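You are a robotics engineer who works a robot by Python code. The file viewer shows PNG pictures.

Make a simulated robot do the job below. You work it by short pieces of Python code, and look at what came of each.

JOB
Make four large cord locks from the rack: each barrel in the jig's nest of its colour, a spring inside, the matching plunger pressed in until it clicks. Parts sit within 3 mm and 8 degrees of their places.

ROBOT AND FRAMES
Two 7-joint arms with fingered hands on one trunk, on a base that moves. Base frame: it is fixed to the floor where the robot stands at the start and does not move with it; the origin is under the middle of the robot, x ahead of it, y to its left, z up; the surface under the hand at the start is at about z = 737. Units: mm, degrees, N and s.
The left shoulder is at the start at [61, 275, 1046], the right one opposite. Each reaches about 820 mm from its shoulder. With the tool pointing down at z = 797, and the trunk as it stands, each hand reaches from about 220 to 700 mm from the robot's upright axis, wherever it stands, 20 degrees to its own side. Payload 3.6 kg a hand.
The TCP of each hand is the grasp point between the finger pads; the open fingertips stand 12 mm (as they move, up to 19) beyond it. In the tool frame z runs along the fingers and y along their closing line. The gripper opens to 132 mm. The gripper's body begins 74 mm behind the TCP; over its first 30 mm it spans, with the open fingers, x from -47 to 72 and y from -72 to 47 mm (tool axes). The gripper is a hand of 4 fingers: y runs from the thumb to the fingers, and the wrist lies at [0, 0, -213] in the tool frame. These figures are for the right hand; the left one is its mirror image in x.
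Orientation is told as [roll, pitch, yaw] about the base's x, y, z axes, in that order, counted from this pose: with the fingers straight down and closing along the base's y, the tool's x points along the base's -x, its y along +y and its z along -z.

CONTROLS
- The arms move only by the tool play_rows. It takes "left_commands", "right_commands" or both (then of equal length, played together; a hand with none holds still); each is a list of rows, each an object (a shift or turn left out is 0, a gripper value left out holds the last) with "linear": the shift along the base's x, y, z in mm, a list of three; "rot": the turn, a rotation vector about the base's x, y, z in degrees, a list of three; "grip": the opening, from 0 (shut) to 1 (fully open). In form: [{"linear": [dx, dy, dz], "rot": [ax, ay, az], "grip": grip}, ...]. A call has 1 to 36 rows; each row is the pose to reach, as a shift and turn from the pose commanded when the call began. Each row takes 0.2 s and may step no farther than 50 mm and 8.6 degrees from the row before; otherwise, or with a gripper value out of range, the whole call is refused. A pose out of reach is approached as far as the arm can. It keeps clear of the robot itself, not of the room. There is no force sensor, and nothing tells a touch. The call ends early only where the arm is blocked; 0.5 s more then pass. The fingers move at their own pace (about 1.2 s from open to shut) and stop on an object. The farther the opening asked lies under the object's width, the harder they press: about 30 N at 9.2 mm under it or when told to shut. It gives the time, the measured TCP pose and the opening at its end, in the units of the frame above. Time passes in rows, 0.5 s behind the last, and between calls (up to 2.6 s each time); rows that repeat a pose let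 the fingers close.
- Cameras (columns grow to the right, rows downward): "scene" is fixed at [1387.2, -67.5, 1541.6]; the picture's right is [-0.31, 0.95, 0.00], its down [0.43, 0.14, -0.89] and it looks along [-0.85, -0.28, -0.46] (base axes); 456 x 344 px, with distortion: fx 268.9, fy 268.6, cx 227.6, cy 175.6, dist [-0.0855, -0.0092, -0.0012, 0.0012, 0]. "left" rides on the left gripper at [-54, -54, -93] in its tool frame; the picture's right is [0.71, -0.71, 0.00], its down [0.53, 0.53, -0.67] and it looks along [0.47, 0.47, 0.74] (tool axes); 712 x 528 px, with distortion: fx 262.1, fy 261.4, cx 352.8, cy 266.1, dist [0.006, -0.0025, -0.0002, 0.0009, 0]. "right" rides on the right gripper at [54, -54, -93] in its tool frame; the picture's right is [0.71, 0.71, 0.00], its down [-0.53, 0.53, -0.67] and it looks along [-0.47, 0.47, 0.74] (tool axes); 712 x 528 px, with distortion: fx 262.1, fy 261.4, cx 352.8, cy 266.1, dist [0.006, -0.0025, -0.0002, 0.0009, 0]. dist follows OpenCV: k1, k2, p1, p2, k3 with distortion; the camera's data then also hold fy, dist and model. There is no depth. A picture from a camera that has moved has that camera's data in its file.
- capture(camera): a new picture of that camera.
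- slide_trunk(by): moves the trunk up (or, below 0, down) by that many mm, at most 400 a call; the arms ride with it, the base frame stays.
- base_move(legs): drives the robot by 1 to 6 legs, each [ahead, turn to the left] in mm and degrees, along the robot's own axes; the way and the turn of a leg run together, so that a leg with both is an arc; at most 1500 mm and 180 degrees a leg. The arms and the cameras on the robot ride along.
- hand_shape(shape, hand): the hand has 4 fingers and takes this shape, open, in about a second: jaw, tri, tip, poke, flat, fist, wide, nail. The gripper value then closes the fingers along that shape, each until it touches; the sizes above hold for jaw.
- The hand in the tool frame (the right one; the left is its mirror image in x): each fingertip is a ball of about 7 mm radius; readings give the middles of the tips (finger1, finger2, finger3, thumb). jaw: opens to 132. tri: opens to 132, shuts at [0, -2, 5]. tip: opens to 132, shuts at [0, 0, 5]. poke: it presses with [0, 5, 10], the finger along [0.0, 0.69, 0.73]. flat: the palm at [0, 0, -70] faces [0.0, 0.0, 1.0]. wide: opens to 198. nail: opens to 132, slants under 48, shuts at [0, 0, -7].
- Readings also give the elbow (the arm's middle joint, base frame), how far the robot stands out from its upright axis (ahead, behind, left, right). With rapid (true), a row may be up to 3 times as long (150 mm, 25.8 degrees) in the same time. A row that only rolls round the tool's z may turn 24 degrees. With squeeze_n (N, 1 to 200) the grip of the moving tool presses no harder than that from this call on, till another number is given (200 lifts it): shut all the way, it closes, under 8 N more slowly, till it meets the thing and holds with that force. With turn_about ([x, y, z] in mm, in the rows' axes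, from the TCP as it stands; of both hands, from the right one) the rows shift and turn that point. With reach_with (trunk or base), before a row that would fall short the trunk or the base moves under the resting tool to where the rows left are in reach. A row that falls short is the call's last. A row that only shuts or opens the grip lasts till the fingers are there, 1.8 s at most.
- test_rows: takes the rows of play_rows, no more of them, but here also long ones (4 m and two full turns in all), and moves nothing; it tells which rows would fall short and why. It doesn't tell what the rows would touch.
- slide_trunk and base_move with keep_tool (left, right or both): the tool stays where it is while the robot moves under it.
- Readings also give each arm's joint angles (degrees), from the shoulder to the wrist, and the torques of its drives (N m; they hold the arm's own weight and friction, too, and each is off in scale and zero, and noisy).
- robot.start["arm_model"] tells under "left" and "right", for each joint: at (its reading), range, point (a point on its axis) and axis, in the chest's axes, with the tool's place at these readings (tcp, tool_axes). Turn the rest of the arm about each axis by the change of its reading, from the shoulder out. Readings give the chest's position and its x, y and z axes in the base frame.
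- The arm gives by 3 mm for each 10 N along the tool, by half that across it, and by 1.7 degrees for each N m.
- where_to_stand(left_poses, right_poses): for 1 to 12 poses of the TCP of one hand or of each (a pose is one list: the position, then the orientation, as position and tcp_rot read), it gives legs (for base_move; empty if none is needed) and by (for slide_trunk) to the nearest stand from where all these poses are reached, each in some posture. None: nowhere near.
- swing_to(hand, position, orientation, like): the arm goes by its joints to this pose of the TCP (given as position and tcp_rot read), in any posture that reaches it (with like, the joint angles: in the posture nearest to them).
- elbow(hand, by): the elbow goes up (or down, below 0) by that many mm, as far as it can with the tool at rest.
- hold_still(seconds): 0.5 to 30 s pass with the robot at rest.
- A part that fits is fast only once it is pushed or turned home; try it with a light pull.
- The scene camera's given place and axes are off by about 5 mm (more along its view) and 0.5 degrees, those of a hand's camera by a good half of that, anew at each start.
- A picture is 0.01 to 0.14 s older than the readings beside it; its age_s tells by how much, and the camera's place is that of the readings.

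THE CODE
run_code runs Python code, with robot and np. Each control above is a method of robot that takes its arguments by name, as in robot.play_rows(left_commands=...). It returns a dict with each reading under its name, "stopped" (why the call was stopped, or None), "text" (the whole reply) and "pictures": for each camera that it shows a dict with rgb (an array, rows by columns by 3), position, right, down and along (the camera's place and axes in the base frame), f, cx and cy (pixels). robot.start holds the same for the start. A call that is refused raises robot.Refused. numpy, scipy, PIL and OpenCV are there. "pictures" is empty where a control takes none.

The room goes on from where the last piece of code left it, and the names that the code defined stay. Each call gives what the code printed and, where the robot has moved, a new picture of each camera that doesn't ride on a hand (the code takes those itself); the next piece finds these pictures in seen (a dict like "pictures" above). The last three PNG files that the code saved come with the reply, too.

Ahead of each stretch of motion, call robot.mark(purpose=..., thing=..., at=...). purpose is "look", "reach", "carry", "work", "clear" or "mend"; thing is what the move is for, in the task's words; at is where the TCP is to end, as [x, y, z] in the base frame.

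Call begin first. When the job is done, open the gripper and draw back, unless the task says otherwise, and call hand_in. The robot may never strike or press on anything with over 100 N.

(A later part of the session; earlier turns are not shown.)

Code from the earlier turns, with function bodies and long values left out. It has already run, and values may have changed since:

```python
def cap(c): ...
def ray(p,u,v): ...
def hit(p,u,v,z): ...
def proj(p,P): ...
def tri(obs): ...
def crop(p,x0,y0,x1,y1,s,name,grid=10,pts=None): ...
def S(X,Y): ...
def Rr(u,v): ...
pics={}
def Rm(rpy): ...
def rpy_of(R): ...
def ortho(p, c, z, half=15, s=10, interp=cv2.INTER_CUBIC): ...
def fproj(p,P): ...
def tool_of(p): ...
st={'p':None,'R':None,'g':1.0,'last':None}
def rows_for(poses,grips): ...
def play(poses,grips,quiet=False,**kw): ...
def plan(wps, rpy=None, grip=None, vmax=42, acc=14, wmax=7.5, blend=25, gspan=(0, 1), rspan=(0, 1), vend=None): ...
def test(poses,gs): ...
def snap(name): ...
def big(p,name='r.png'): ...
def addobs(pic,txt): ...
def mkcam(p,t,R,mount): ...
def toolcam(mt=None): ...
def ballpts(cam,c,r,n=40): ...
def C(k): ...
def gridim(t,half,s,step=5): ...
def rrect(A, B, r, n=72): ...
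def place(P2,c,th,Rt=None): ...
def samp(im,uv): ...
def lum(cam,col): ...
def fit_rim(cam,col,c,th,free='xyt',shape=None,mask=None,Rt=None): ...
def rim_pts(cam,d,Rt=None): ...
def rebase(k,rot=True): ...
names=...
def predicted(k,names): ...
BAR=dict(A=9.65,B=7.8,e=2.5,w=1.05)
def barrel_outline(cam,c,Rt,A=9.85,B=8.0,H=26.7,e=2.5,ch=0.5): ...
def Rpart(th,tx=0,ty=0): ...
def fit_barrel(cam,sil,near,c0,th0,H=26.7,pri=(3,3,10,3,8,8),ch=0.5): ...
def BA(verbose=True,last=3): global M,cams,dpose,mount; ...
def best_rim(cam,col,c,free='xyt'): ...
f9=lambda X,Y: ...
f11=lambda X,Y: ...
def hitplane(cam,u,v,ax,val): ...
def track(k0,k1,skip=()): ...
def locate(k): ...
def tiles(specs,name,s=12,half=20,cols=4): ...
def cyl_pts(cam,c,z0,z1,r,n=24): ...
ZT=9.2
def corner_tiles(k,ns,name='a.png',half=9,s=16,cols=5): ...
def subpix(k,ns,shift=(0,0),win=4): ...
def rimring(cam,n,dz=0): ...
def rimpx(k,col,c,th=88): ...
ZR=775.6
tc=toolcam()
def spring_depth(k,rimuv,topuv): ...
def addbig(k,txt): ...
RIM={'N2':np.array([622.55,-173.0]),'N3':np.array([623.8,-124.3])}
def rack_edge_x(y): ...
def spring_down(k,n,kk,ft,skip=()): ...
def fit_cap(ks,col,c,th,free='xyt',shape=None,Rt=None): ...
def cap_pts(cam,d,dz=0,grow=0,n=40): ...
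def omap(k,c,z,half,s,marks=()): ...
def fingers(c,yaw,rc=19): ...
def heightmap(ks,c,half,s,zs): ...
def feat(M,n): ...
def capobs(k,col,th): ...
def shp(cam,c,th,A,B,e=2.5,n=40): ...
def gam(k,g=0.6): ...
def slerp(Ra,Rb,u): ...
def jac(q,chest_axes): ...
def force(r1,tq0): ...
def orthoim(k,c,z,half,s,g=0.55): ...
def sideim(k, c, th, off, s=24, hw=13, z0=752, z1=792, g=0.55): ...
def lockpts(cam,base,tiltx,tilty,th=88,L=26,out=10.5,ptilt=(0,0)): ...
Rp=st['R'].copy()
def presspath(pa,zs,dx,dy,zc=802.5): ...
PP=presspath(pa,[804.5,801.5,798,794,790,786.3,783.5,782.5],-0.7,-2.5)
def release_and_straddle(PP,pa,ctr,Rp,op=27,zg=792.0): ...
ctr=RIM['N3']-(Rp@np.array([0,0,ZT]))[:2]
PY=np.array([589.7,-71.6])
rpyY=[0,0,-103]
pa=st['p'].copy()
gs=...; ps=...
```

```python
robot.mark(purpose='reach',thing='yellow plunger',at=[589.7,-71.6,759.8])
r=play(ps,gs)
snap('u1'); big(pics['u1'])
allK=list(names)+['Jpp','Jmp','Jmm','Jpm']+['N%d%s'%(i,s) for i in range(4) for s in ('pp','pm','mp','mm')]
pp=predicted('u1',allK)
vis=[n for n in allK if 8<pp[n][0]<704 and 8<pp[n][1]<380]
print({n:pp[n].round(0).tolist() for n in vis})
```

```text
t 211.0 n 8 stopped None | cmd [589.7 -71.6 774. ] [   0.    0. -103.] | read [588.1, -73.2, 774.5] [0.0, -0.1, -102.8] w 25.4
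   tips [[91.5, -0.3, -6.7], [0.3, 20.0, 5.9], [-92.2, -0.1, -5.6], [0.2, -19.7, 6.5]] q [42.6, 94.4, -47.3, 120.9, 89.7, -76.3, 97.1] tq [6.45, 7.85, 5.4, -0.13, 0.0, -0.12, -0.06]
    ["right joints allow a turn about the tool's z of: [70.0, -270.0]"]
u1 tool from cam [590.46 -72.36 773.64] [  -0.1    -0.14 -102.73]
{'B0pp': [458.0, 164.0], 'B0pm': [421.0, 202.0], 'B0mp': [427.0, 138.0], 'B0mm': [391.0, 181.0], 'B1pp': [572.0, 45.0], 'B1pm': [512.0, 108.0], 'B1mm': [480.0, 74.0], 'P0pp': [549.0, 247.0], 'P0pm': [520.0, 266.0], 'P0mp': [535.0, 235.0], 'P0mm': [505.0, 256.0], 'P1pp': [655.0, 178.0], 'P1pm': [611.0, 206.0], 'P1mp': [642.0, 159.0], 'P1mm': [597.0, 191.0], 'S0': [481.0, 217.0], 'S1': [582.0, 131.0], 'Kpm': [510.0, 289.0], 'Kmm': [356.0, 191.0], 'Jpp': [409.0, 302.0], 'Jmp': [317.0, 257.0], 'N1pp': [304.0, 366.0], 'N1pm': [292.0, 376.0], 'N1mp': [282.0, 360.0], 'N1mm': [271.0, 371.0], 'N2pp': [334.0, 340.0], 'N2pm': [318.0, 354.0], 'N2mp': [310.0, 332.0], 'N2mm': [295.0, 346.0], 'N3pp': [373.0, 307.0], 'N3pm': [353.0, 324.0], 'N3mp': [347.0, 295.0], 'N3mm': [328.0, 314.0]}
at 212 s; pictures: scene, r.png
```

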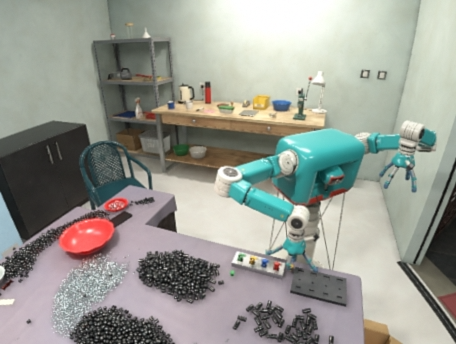

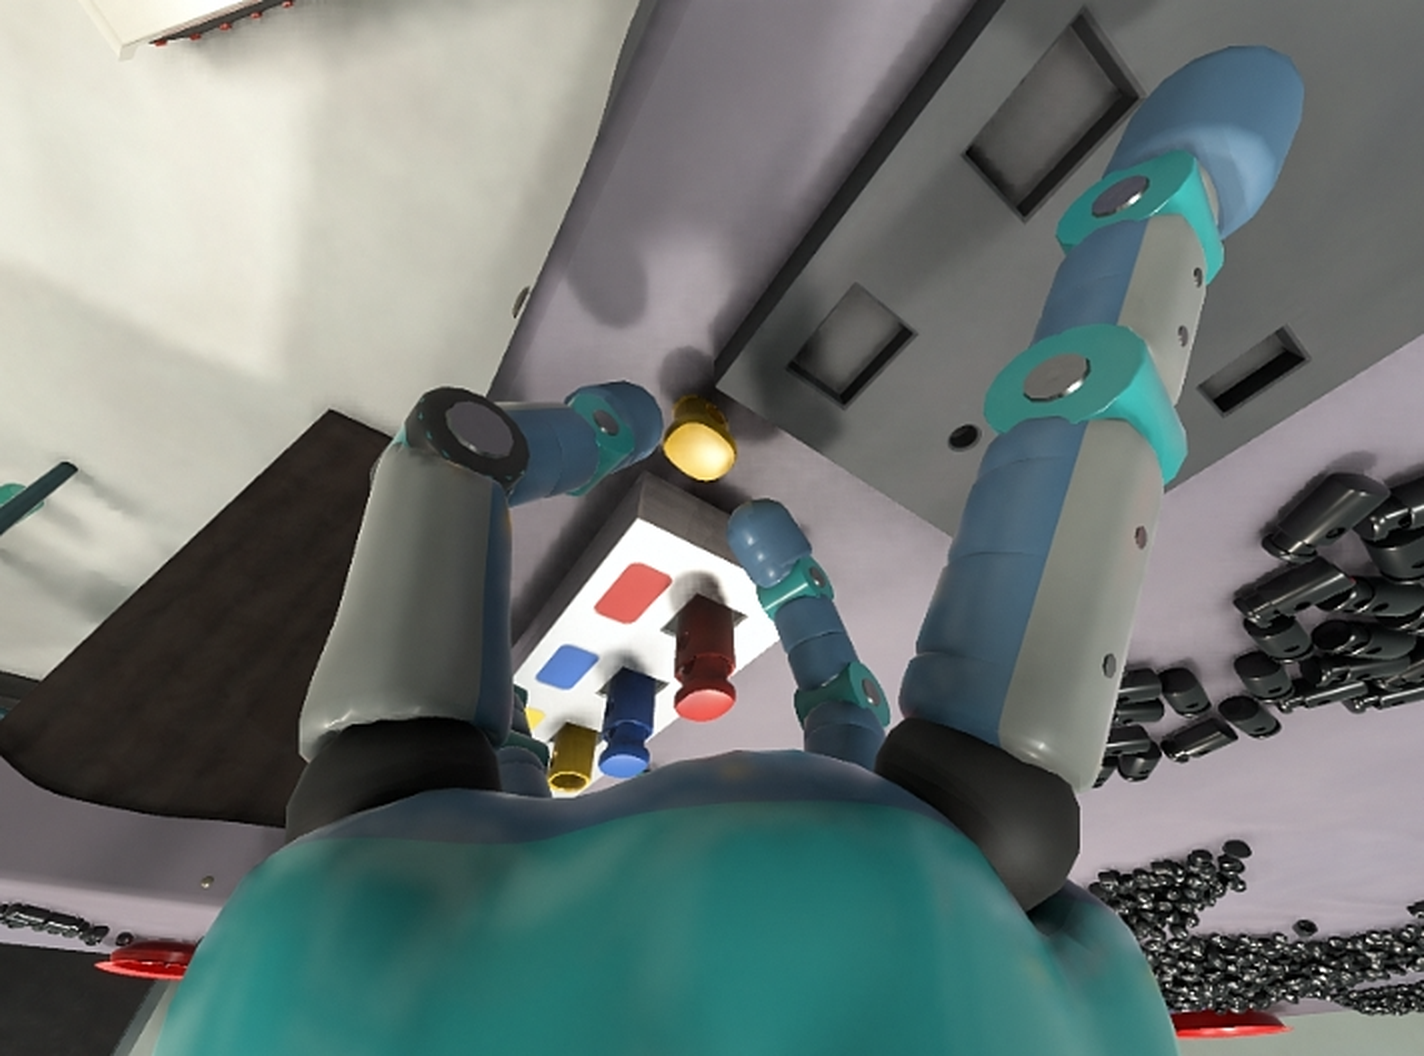

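```python
ns=['B0pp','B0pm','B0mp','B0mm','B1pm','B1mm','P1pp','P1pm','P1mp','P1mm','Kmm','Jmp','N3pp','N3mm','N2pp']
corner_tiles('u1',ns,'b.png',cols=5)
crop(pics['u1'],280,280,390,400,8,'a.png')
```

```text
{'B0pp': [457.8, 164.3], 'B0pm': [421.2, 202.5], 'B0mp': [426.7, 138.2], 'B0mm': [391.2, 181.5], 'B1pm': [511.5, 108.2], 'B1mm': [479.7, 73.8], 'P1pp': [654.6, 177.7], 'P1pm': [611.2, 206.3], 'P1mp': [641.6, 159.4], 'P1mm': [597.2, 190.8], 'Kmm': [356.2, 190.6], 'Jmp': [317.2, 257.5], 'N3pp': [373.2, 306.7], 'N3mm': [327.7, 314.4], 'N2pp': [333.8, 340.5]}
at 212 s; pictures: b.png, a.png
```

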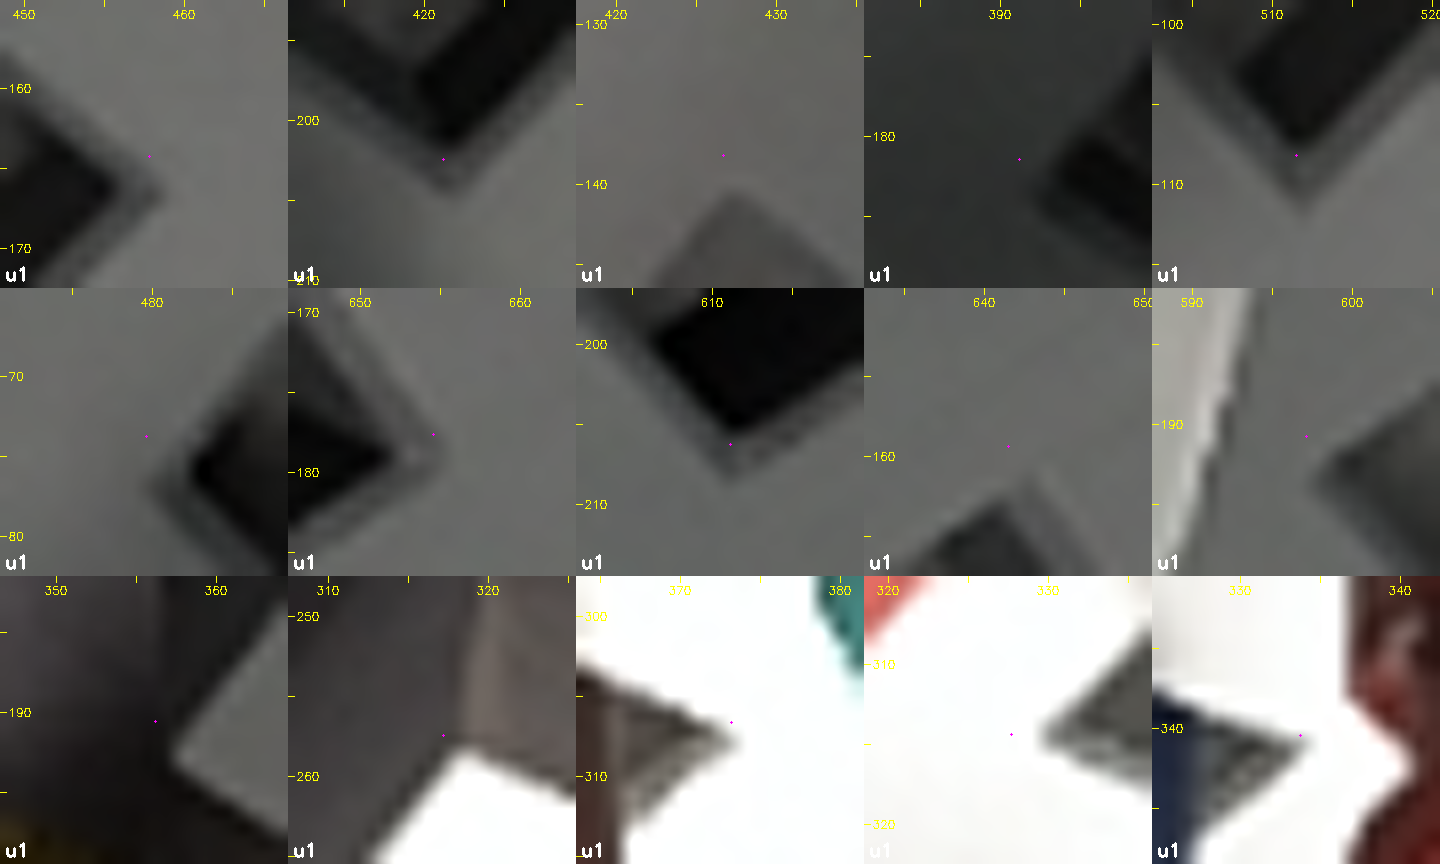

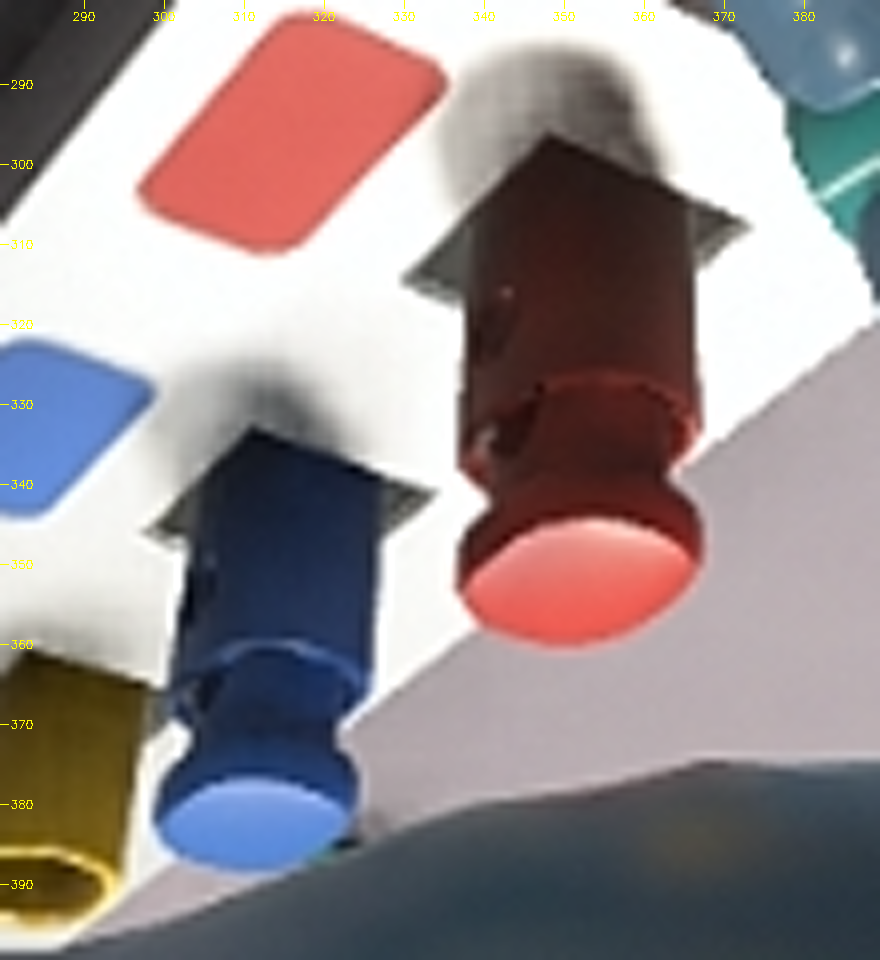

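```python
addobs('u1','B0pp 459.0 166.6; B0pm 421.7 205.1; B0mp 427.2 140.0; B0mm 391.6 183.7; B1pm 512.1 112.3; B1mm 479.5 77.0; P1pp 655.5 179.5; P1pm 611.3 209.0; P1mp 642.8 161.1; P1mm 597.0 193.5; Kmm 357.0 192.9; Jmp 318.5 258.0; N3pp 373.9 307.8; N3mm 329.0 314.5; N2pp 334.5 341.0')
cam=locate('u1')
pics['u1g']=gam('u1',0.75)
d=fit_cap(['u1'],'Y',(589.7,-71.6,753.1),-11.5,free='xyt'); print(d)
d2=fit_cap(['u1','s3'],'Y',(589.7,-71.6,753.1),-11.5,free='xyzt'); print(d2)
pts=np.vstack([rim_pts(cam,dict(x=RIM[n][0],y=RIM[n][1],z=ZR,t=88,**BAR)) for n in ('N2','N3')]+[shp(cam,np.r_[RIM[n],786.5],88,8.6,6.8) for n in ('N2','N3')])
tiles([('u1g',350,222,cap_pts(cam,d)),('u1g',350,340,pts),('u1g',312,368,pts)],'a.png',s=12,half=26,cols=3)
```

```text
u1 dpose [-0.84  0.66 -0.05 -0.18  0.11 -0.07] rms 0.52 tool [589.62 -71.7  773.59] [  -0.17   -0.34 -102.8 ]
{'x': 589.53, 'y': -71.53, 'z': 753.1, 't': -10.67, 'A': 8.6, 'B': 6.8, 'e': 2.5, 'score': 9.5}
{'x': 589.44, 'y': -71.32, 'z': 753.63, 't': -10.71, 'A': 8.6, 'B': 6.8, 'e': 2.5, 'score': 8.62}
at 212 s; pictures: a.png
```

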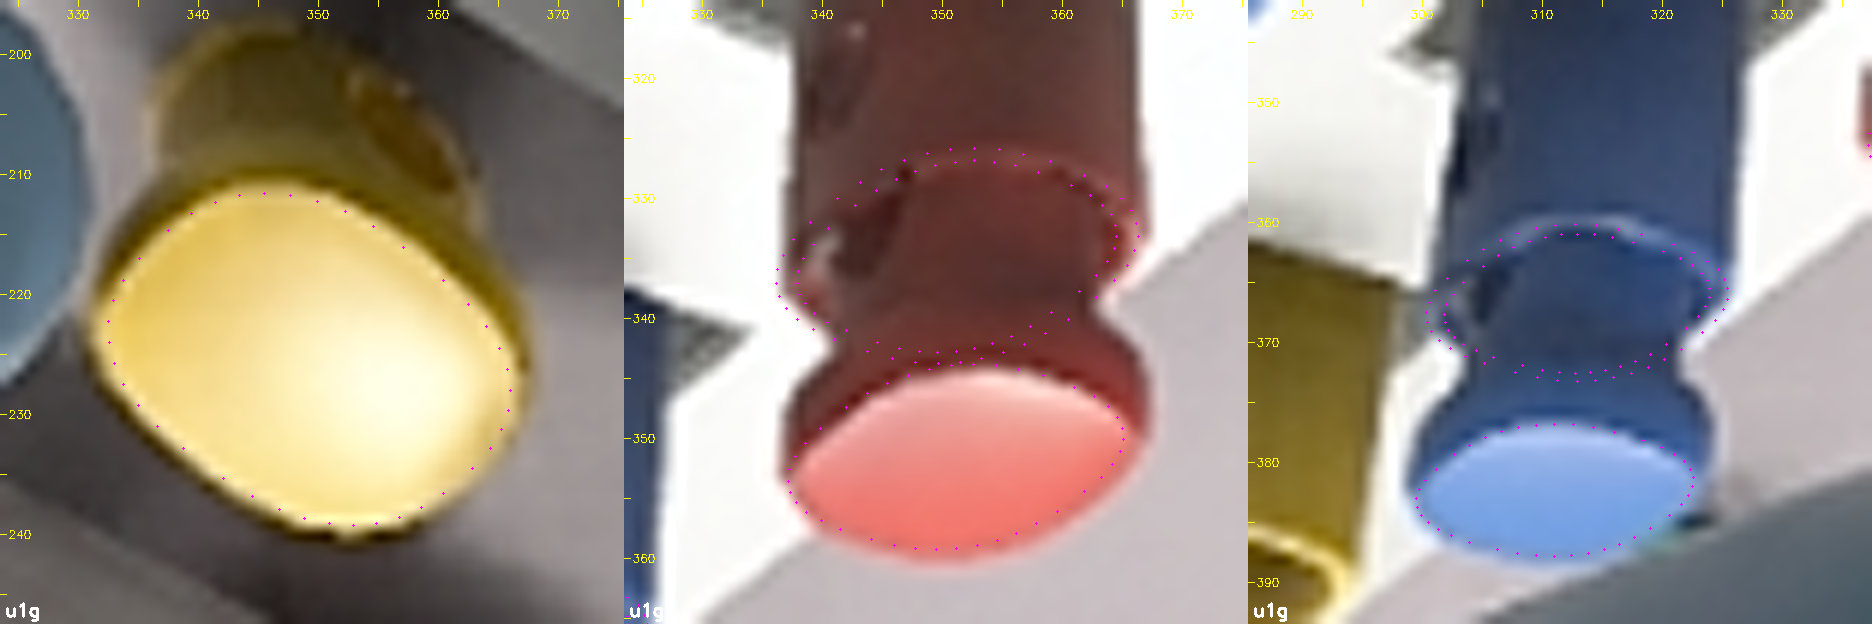

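```python
rebase('u1',rot=False)
pa=st['p'].copy(); Ra=st['R'].copy(); Rq=Rm([0,0,-102.2]); tg=np.array([589.5,-71.5,759.9])
ps=[(pa+(tg-pa)*np.array([w,w,u]),slerp(Ra,Rq,w)) for u,w in ((0.22,0.6),(0.58,1),(0.87,1),(1,1))]
r=play(ps,[st['g']]*4)
snap('u2'); track('u1','u2'); cam=locate('u2')
pics['u2g']=gam('u2',0.8)
d=fit_cap(['u2'],'Y',(589.5,-71.5,753.2),-11,free='xyt'); print(d)
tiles([('u2g',350,232,cap_pts(cam,d)),('u2g',350,232,None)],'a.png',s=11,half=36,cols=2)
```

```text
t 215.5 n 4 stopped None | cmd [589.5 -71.5 759.9] [   0.     0.  -102.2] | read [588.9, -72.3, 760.6] [-0.1, -0.2, -102.2] w 25.4
   tips [[91.5, -0.3, -6.7], [0.3, 20.0, 5.9], [-92.2, -0.1, -5.6], [0.2, -19.7, 6.5]] q [41.6, 93.1, -48.2, 120.4, 87.9, -75.3, 96.9] tq [5.69, 9.31, 5.29, 0.31, 0.03, 0.05, -0.02]
    ["right joints allow a turn about the tool's z of: [70.0, -270.0]"]
u2 tool from cam [588.54 -71.97 759.75] [  -0.1    -0.05 -102.24]
[('B0pp', 470.2, 180.7), ('B0pm', 428.4, 220.7), ('B0mp', 436.8, 152.3), ('B0mm', 397.1, 198.3), ('B1pm', 526.6, 119.7), ('B1mm', 497.4, 84.8), ('P1pp', 681.5, 196.0), ('P1pm', 632.5, 226.1), ('P1mp', 669.8, 177.4), ('P1mm', 621.4, 164.7), ('Kmm', 358.9, 208.0), ('Jmp', 316.6, 275.5), ('N3pp', 375.2, 325.7), ('N3mm', 327.6, 332.0), ('N2pp', 332.8, 358.7)]
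u2 dpose [ 0.67 -0.08  0.35 -0.08  0.17 -0.13] rms 8.19 tool [589.21 -72.05 760.11] [  -0.25   -0.16 -102.38]
{'x': 589.59, 'y': -71.53, 'z': 753.2, 't': -10.77, 'A': 8.6, 'B': 6.8, 'e': 2.5, 'score': 10.73}
at 216 s; pictures: scene, a.png
```

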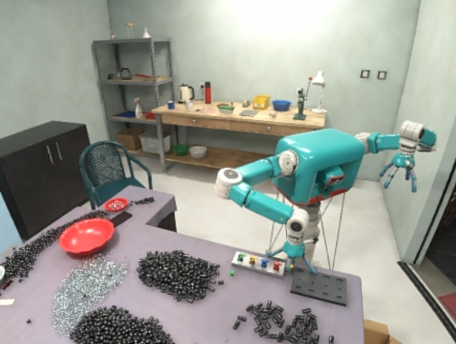

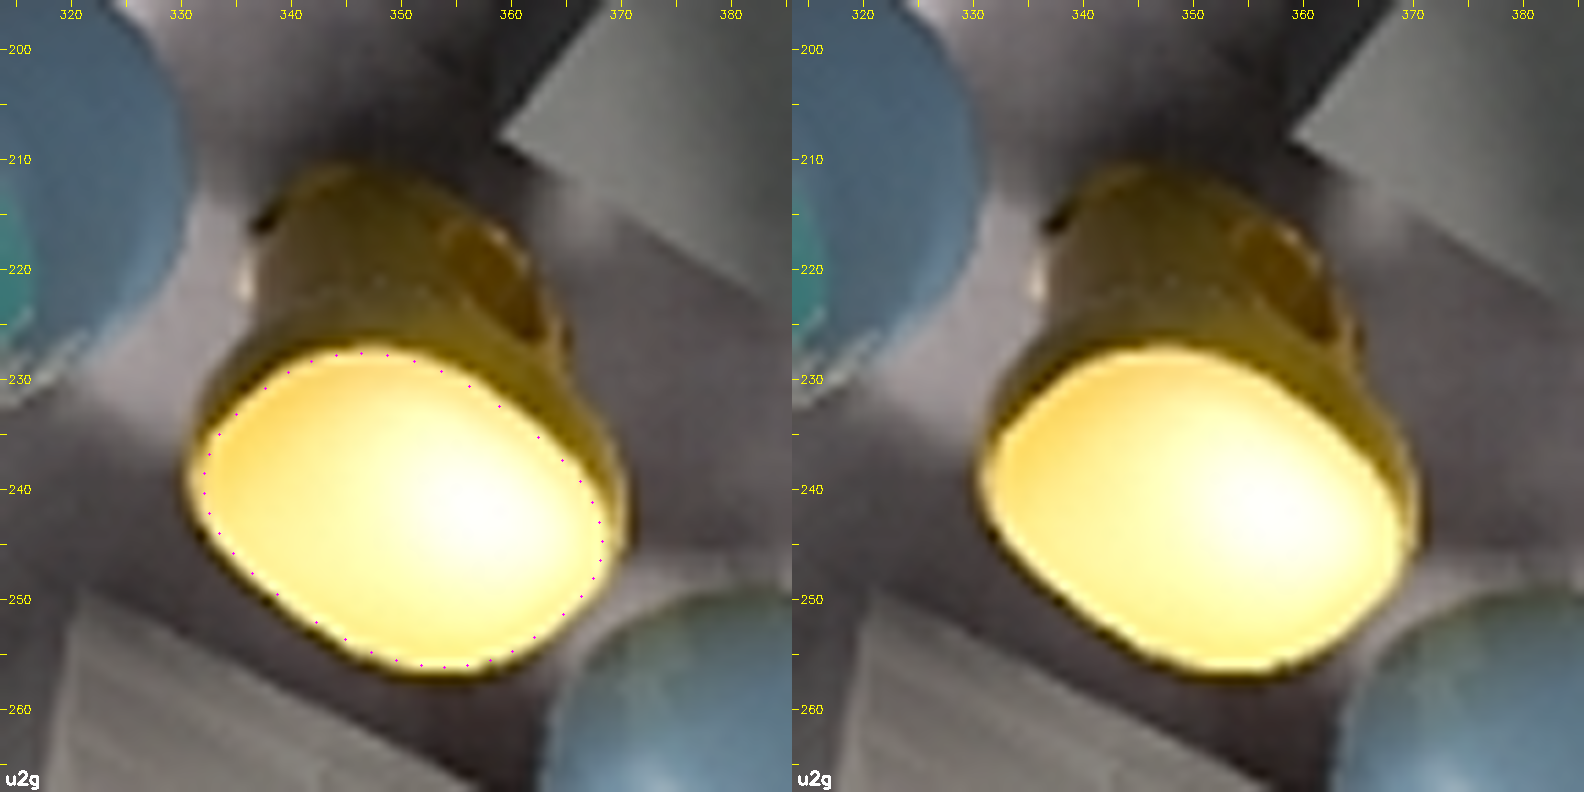

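```python
print('thumb joints',hitplane(tc,303,211,0,9),hitplane(tc,238,214,0,10),' finger2 joints',hitplane(tc,408,288,0,9),hitplane(tc,434,345,0,10))
rebase('u2',rot=False)
t,R=C('u2')['tool']
capT=R.T@(np.array([d['x'],d['y'],753.2])-t); axT=R.T@np.array([0,0,-1.])
held=dict(cap=capT,ax=axT,foot=capT+16.1*axT); print(held)
rpyN=[0,0,-3.5]; Rn=Rm(rpyN)
tgt=np.r_[RIM['N1'],ZR+4.5]-Rn@held['foot']; print(tgt)
pa=st['p'].copy(); Rq=st['R'].copy()
ps,gs=plan([[pa[0],pa[1],818],[tgt[0]-1,tgt[1]+3,820],tgt],rpy=rpyN,grip=0,gspan=(0,0.01),vmax=40,acc=9,blend=[24,12],rspan=(0.22,0.94),vend=6,wmax=8.4)
for p,R_ in ps: print(p,rpy_of(R_))
print(test(ps,gs)[:200])
```

```text
thumb joints [  9.   -30.44 -11.83] [ 10.   -47.07 -34.33]  finger2 joints [ 9.   29.03 -8.37] [ 10.    37.98 -34.04]
{'cap': array([0.61, 0.29, 6.9 ]), 'ax': array([0., 0., 1.]), 'foot': array([ 0.65,  0.36, 23.  ])}
[ 621.18 -221.27  803.1 ]
[589.21 -72.05 761.65] [   0.     0.  -102.2]
[589.21 -72.05 766.27] [   0.     0.  -102.2]
[589.21 -72.05 773.97] [   0.     0.  -102.2]
[589.21 -72.05 784.76] [   0.     0.  -102.2]
[589.27 -72.3  798.45] [   0.      0.   -100.87]
[590.27 -77.04 811.03] [  0.     0.   -96.54]
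[592.7  -88.51 817.56] [  0.     0.   -91.15]
[ 595.52 -101.86  818.41] [  0.     0.   -84.87]
[ 598.36 -115.26  818.59] [  0.     0.   -77.88]
[ 601.2  -128.66  818.77] [  0.     0.   -70.34]
[ 604.04 -142.05  818.96] [  0.     0.   -62.43]
[ 606.88 -155.45  819.14] [  0.     0.   -54.32]
[ 609.71 -168.85  819.32] [  0.     0.   -46.17]
[ 612.55 -182.25  819.51] [  0.     0.   -38.17]
[ 615.32 -195.32  819.69] [  0.     0.   -30.48]
[ 617.66 -206.37  819.84] [  0.     0.   -23.27]
[ 619.54 -215.    817.65] [  0.     0.   -16.72]
[ 620.56 -219.27  812.09] [  0.     0.   -10.99]
[ 620.94 -220.55  807.14] [ 0.    0.   -6.26]
[ 621.12 -221.09  804.11] [ 0.   0.  -3.5]
[ 621.18 -221.27  803.1 ] [ 0.   0.  -3.5]
every row is in reach
right fingertips at the last pose, as now bent (base frame): [[529.0, -216.0, 810.0], [622.0, -201.0, 798.0], [713.0, -226.0, 810.0], [620.0, -241.0, 798.0]]
at 219 s; pictures: scene
```

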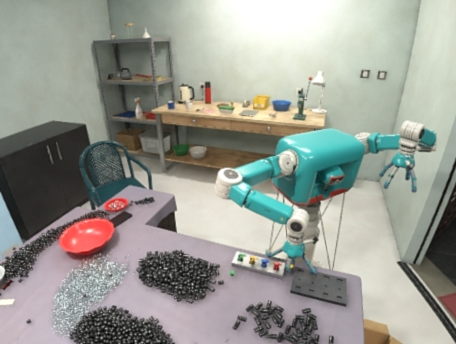

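```python
r=play([(pa,Rq)],[0],squeeze_n=4)
if 9<r['right_gripper_width']<22:
    robot.mark(purpose='carry',thing='yellow plunger',at=[float(tgt[0]),float(tgt[1]),792.0])
    ps,gs=plan([[pa[0],pa[1],818],[tgt[0]-1,tgt[1]+3,820],tgt],rpy=rpyN,vmax=40,acc=9,blend=[24,12],rspan=(0.22,0.94),vend=6,wmax=8.4)
    r=play(ps,gs)
snap('u3'); big(pics['u3'])
corner_tiles('u3',['N1mm','N1mp','N1pm','N0mm','N0pp','N0pm','N2mp','N3mp','Jmp','Jpm'],'b.png',cols=5)
crop(gam('u3',0.8),315,175,395,275,10,'a.png')
```

```text
t 223.3 n 1 stopped None | cmd [589.21 -72.05 760.11] [   0.     0.  -102.2] | read [589.1, -72.5, 760.8] [0.0, -0.2, -102.3] w 14.3
   tips [[89.9, 0.0, -3.2], [0.7, 13.6, 5.8], [-90.7, 0.1, -4.9], [0.0, -14.0, 5.5]] q [41.6, 93.2, -48.1, 120.4, 87.9, -75.3, 96.9] tq [5.92, 8.56, 5.29, 0.28, 0.03, -0.05, 0.0]
    ["right joints allow a turn about the tool's z of: [70.0, -270.0]"]
t 227.9 n 21 stopped None | cmd [ 621.18 -221.27  803.1 ] [ 0.   0.  -3.5] | read [619.6, -220.1, 804.3] [0.0, 0.0, -3.5] w 14.3
   tips [[82.4, 0.2, 0.1], [0.7, 13.6, 5.8], [-87.5, -0.1, -2.4], [0.0, -14.0, 5.5]] q [35.8, 123.2, -59.7, 118.1, 109.6, -55.2, -34.7] tq [2.25, 9.68, 4.52, -1.22, -0.06, -0.03, 0.04]
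    ["right joints allow a turn about the tool's z of: [210.0, -130.0]"]
u3 tool from cam [ 621.04 -221.25  804.02] [-0.09  0.1  -3.52]
{'N1mm': [348.2, 175.7], 'N1mp': [377.8, 202.6], 'N1pm': [324.6, 200.1], 'N0mm': [269.9, 104.2], 'N0pp': [288.3, 170.9], 'N0pm': [248.0, 138.4], 'N2mp': [427.2, 247.5], 'N3mp': [465.3, 282.2], 'Jmp': [514.6, 271.9], 'Jpm': [201.4, 139.3]}
at 228 s; pictures: scene, r.png, b.png, a.png
```

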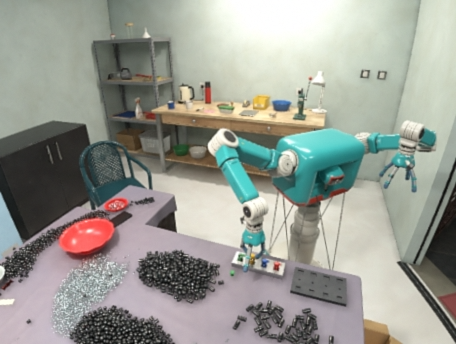

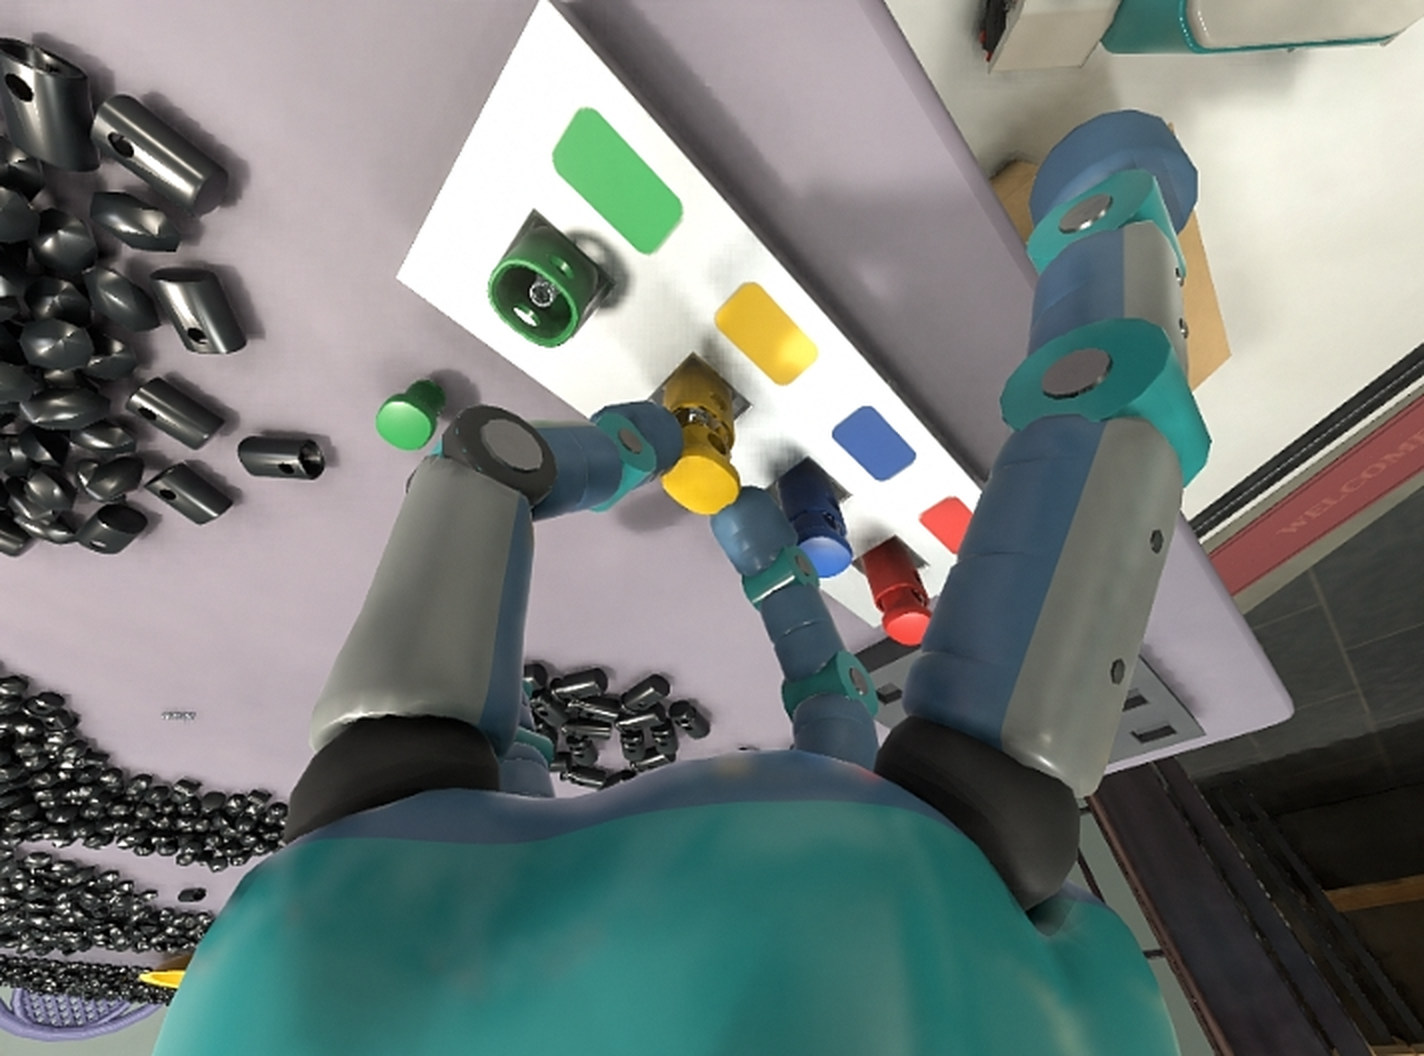

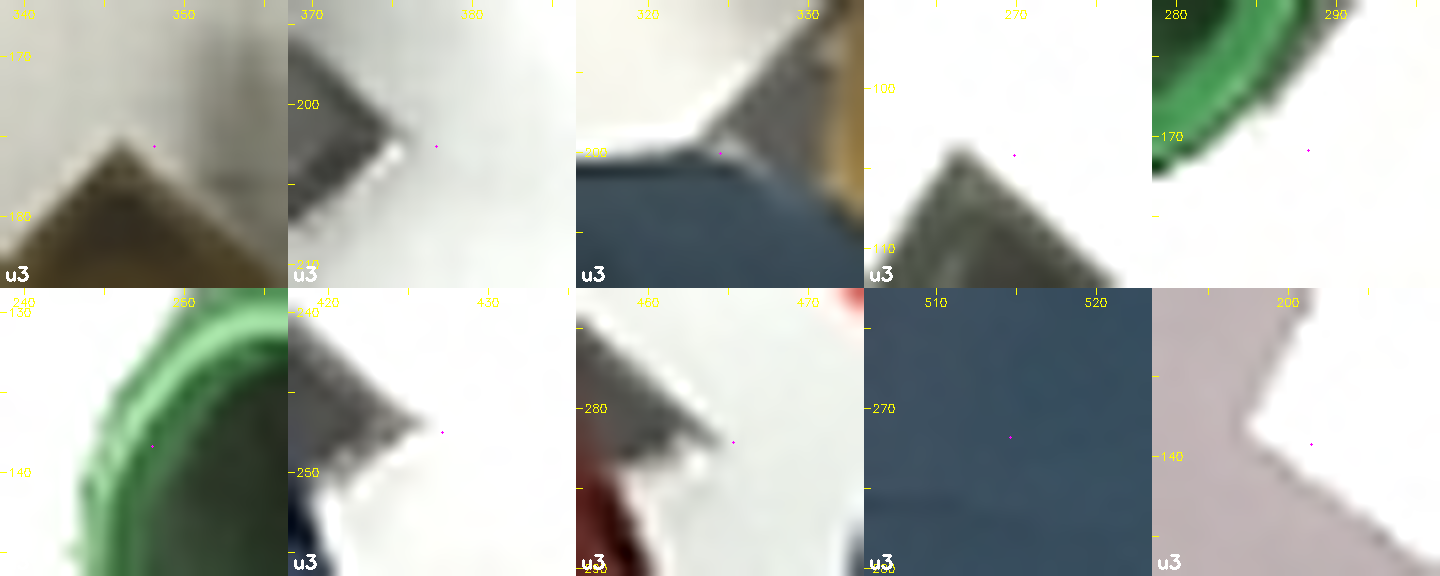

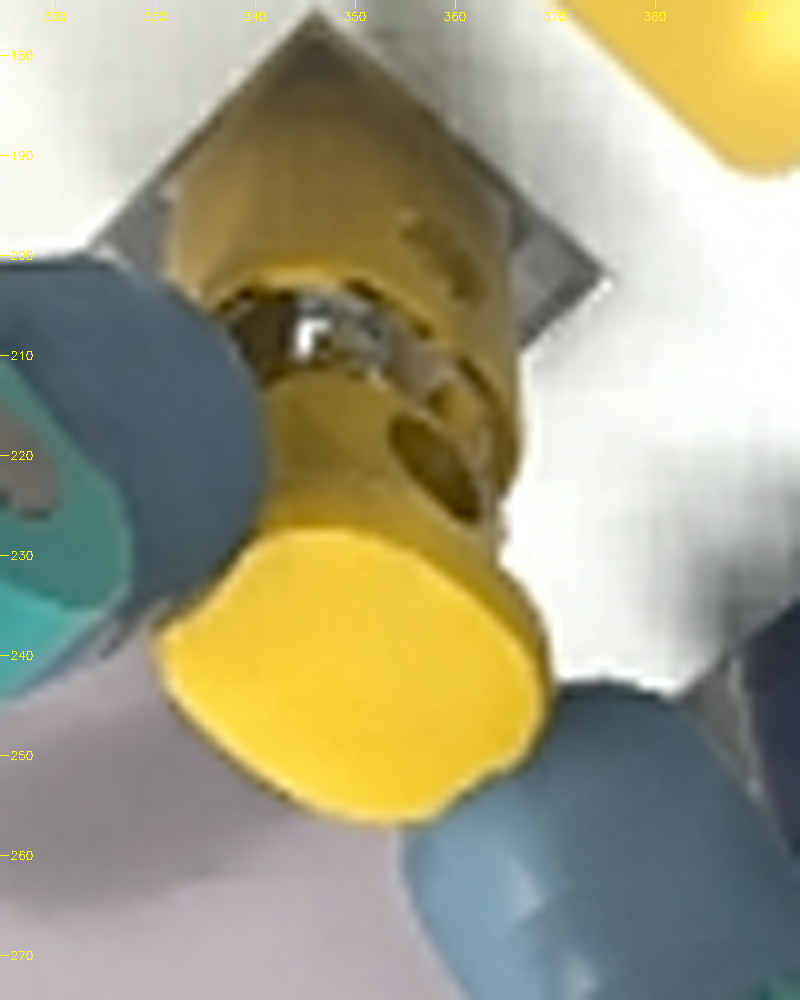

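```python
addobs('u3','N1mm 346.1 175.0; N1mp 376.1 202.2; N1pm 322.5 199.4; N0mm 266.4 103.2; N2mp 426.4 247.1; N3mp 464.9 282.2; Jpm 197.3 138.3')
cam=locate('u3'); t,R=cam['tool']
f=t+R@held['foot']; cp=t+R@held['cap']; print('foot',f,'cap',cp,'rim',RIM['N1'])
pics['u3g']=gam('u3',0.8)
dY=fit_cap(['u3'],'Y',cp,88,free='xyt'); print(dY)
pts=np.vstack([rim_pts(cam,dict(x=RIM['N1'][0],y=RIM['N1'][1],z=ZR,t=88,**BAR)),shp(cam,cp,88,8.6,6.8)])
tiles([('u3g',350,228,pts),('u2g',350,228,None)],'a.png',s=13,half=32,cols=2)
print('spring',hit(cam,349,207.8,768.2),'green spring',hit(cam,271,146,768.2))
dG=fit_cap(['u3'],'G',(687,-280.5,753.2),-1,free='xyt'); print('green',dG)
print(fit_rim(cam,'G',np.r_[RIM['N0'],ZR],88))
tiles([('u3g',204,205,cap_pts(cam,dG)),('u3g',270,143,rim_pts(cam,dict(x=RIM['N0'][0],y=RIM['N0'][1],z=ZR,t=88,**BAR)))],'b.png',s=10,half=34,cols=2)
```

```text
u3 dpose [-0.11  1.29 -0.96  0.04  0.   -0.08] rms 0.21 tool [ 620.93 -219.95  803.06] [-0.04  0.1  -3.6 ]
foot [ 620.26 -219.57  780.06] cap [ 620.34 -219.63  796.16] rim [ 620.55 -220.87]
{'x': 620.49, 'y': -219.64, 'z': 796.16, 't': 90.8, 'A': 8.6, 'B': 6.8, 'e': 2.5, 'score': 7.67}
spring [ 619.28 -221.56  768.2 ] green spring [ 618.83 -268.73  768.2 ]
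green {'x': 686.96, 'y': -280.76, 'z': 753.2, 't': -1.33, 'A': 8.6, 'B': 6.8, 'e': 2.5, 'score': 4.88}
{'x': 619.38, 'y': -269.13, 'z': 775.6, 't': 89.99, 'A': 9.65, 'B': 7.8, 'e': 2.5, 'w': 1.05, 'score': 18.48}
at 228 s; pictures: a.png, b.png
```

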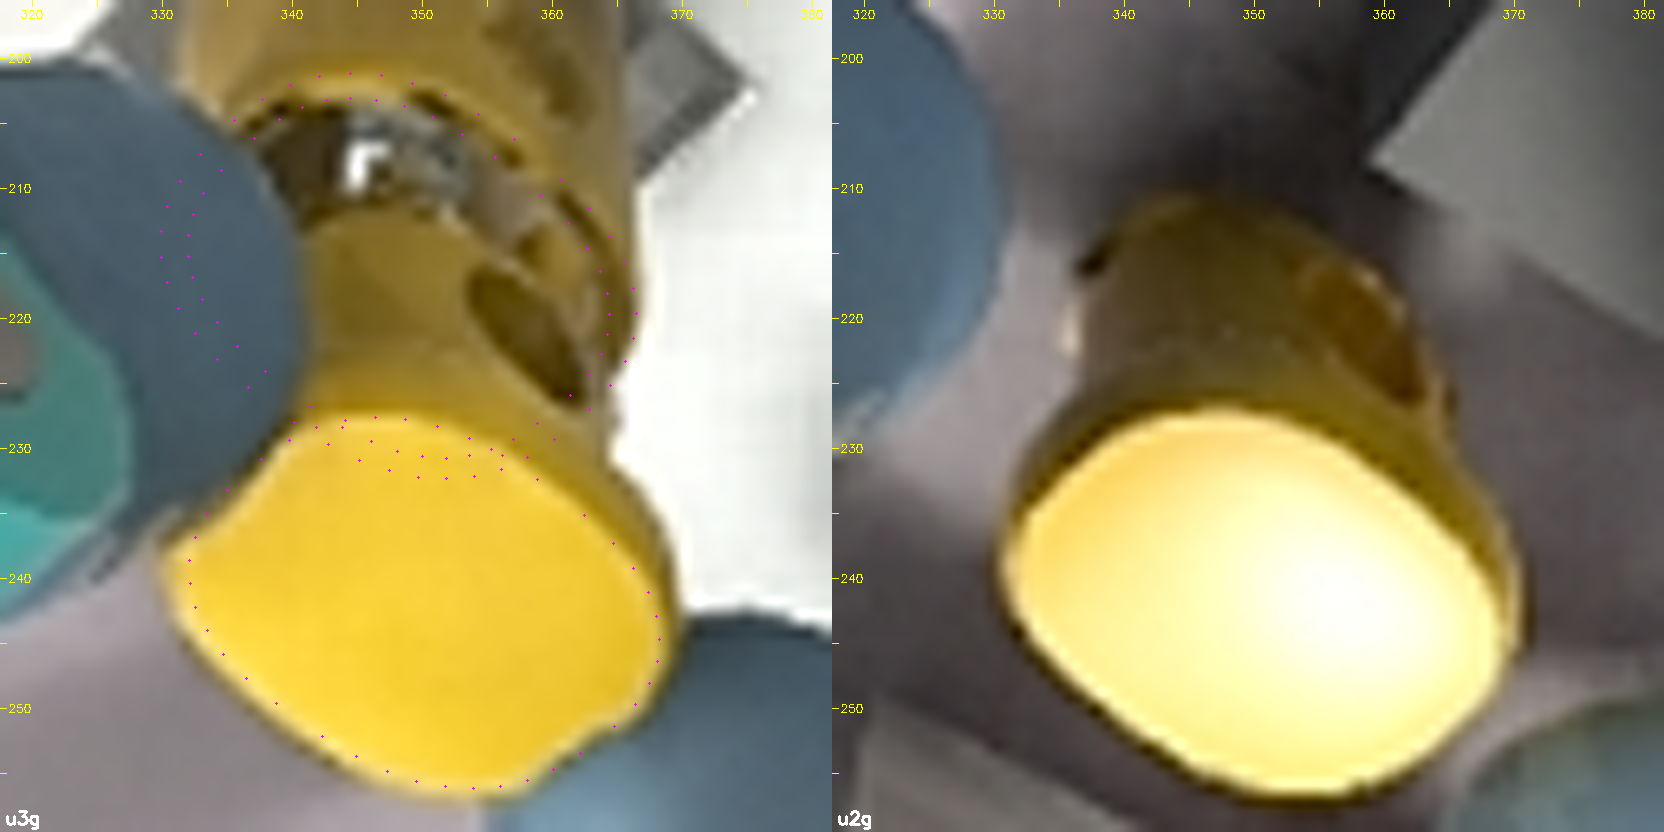

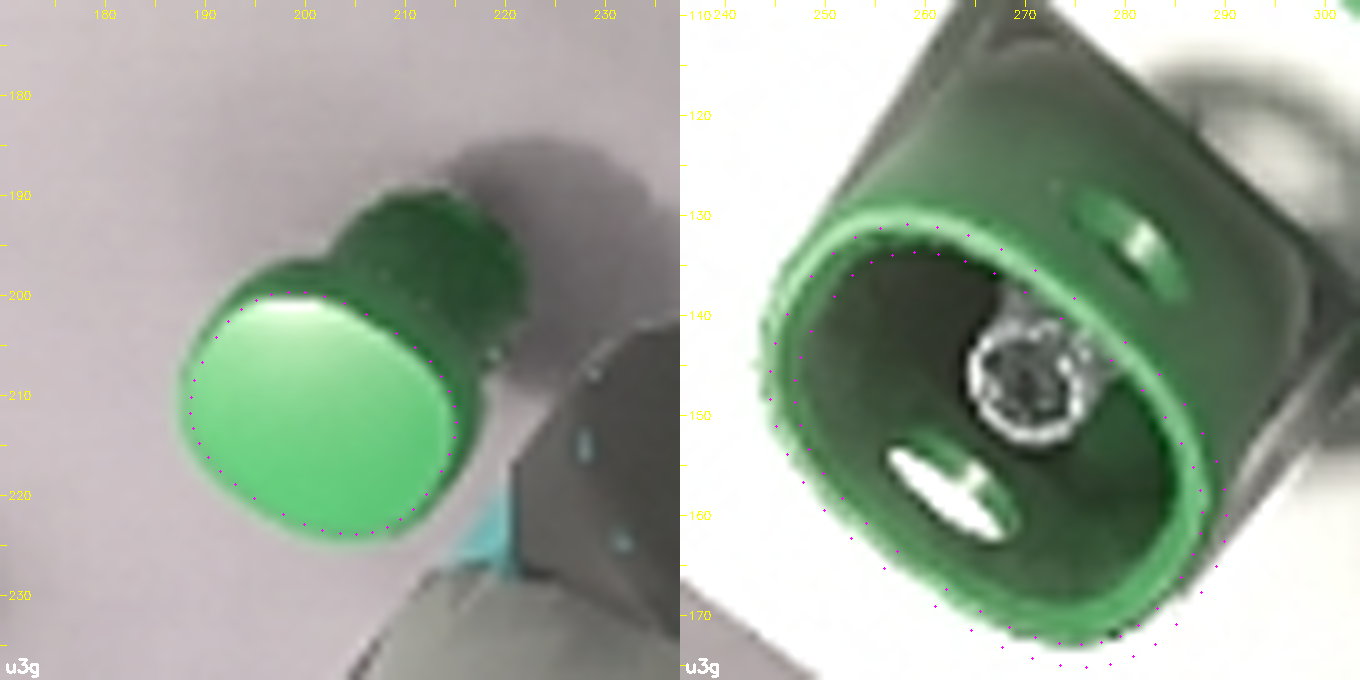

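```python
rebase('u3',rot=False); pa=st['p'].copy(); Ra=st['R'].copy(); Rn=Rm([0,0,-4.3])
dxy=RIM['N1']-np.array([620.35,-219.6]); dz=-10.6
ps=[(pa+np.r_[dxy*w,z],slerp(Ra,Rn,w)) for w,z in ((1,-0.8),(1,-2.6),(1,-5.4),(1,-8.4),(1,dz))]
r=play(ps,[0]*len(ps)); print(force(r,[2.25,9.68,4.52,-1.22,-0.06,-0.03,0.04]))
snap('u4'); track('u3','u4',skip=('N1pm',)); cam=locate('u4'); t,R=cam['tool']
pics['u4g']=gam('u4',0.8)
pts=np.vstack([rim_pts(cam,dict(x=RIM['N1'][0],y=RIM['N1'][1],z=ZR,t=88,**BAR)),shp(cam,np.r_[RIM['N1'],786.6],88,8.6,6.8)])
tiles([('u4g',350,222,pts),('u4g',350,222,None)],'a.png',s=11,half=40,cols=2)
```

```text
t 232.8 n 5 stopped None | cmd [ 621.13 -221.22  792.46] [ 0.   0.  -4.3] | read [620.0, -221.9, 794.7] [0.1, 0.0, -4.2] w 14.5
   tips [[82.4, 0.2, 0.1], [0.7, 13.6, 5.8], [-87.5, -0.1, -2.4], [0.0, -14.0, 5.5]] q [35.0, 122.4, -60.5, 117.9, 108.5, -53.8, -33.8] tq [1.44, 9.83, 3.15, -1.32, 0.01, -0.32, -0.05]
    ["right joints allow a turn about the tool's z of: [210.0, -140.0]"]
(array([-0.5, -2.2, -1.5]), array([ 0.22,  0.04, -0.29, -0.06,  0.24,  0.13, -0.09]), -2.4)
u4 tool from cam [ 620.94 -221.87  793.27] [-0.05 -0.01 -4.1 ]
[('N1mm', 338.4, 187.9), ('N1mp', 380.4, 213.2), ('N0mm', 264.2, 112.6), ('N2mp', 432.6, 257.7), ('N3mp', 540.7, 301.7), ('Jpm', 192.5, 149.5)]
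u4 dpose [ 0.07  0.01 -0.92 -0.15 -0.02 -0.04] rms 20.0 tool [ 621.01 -221.87  792.35] [-0.2  -0.04 -4.14]
at 234 s; pictures: scene, a.png
```

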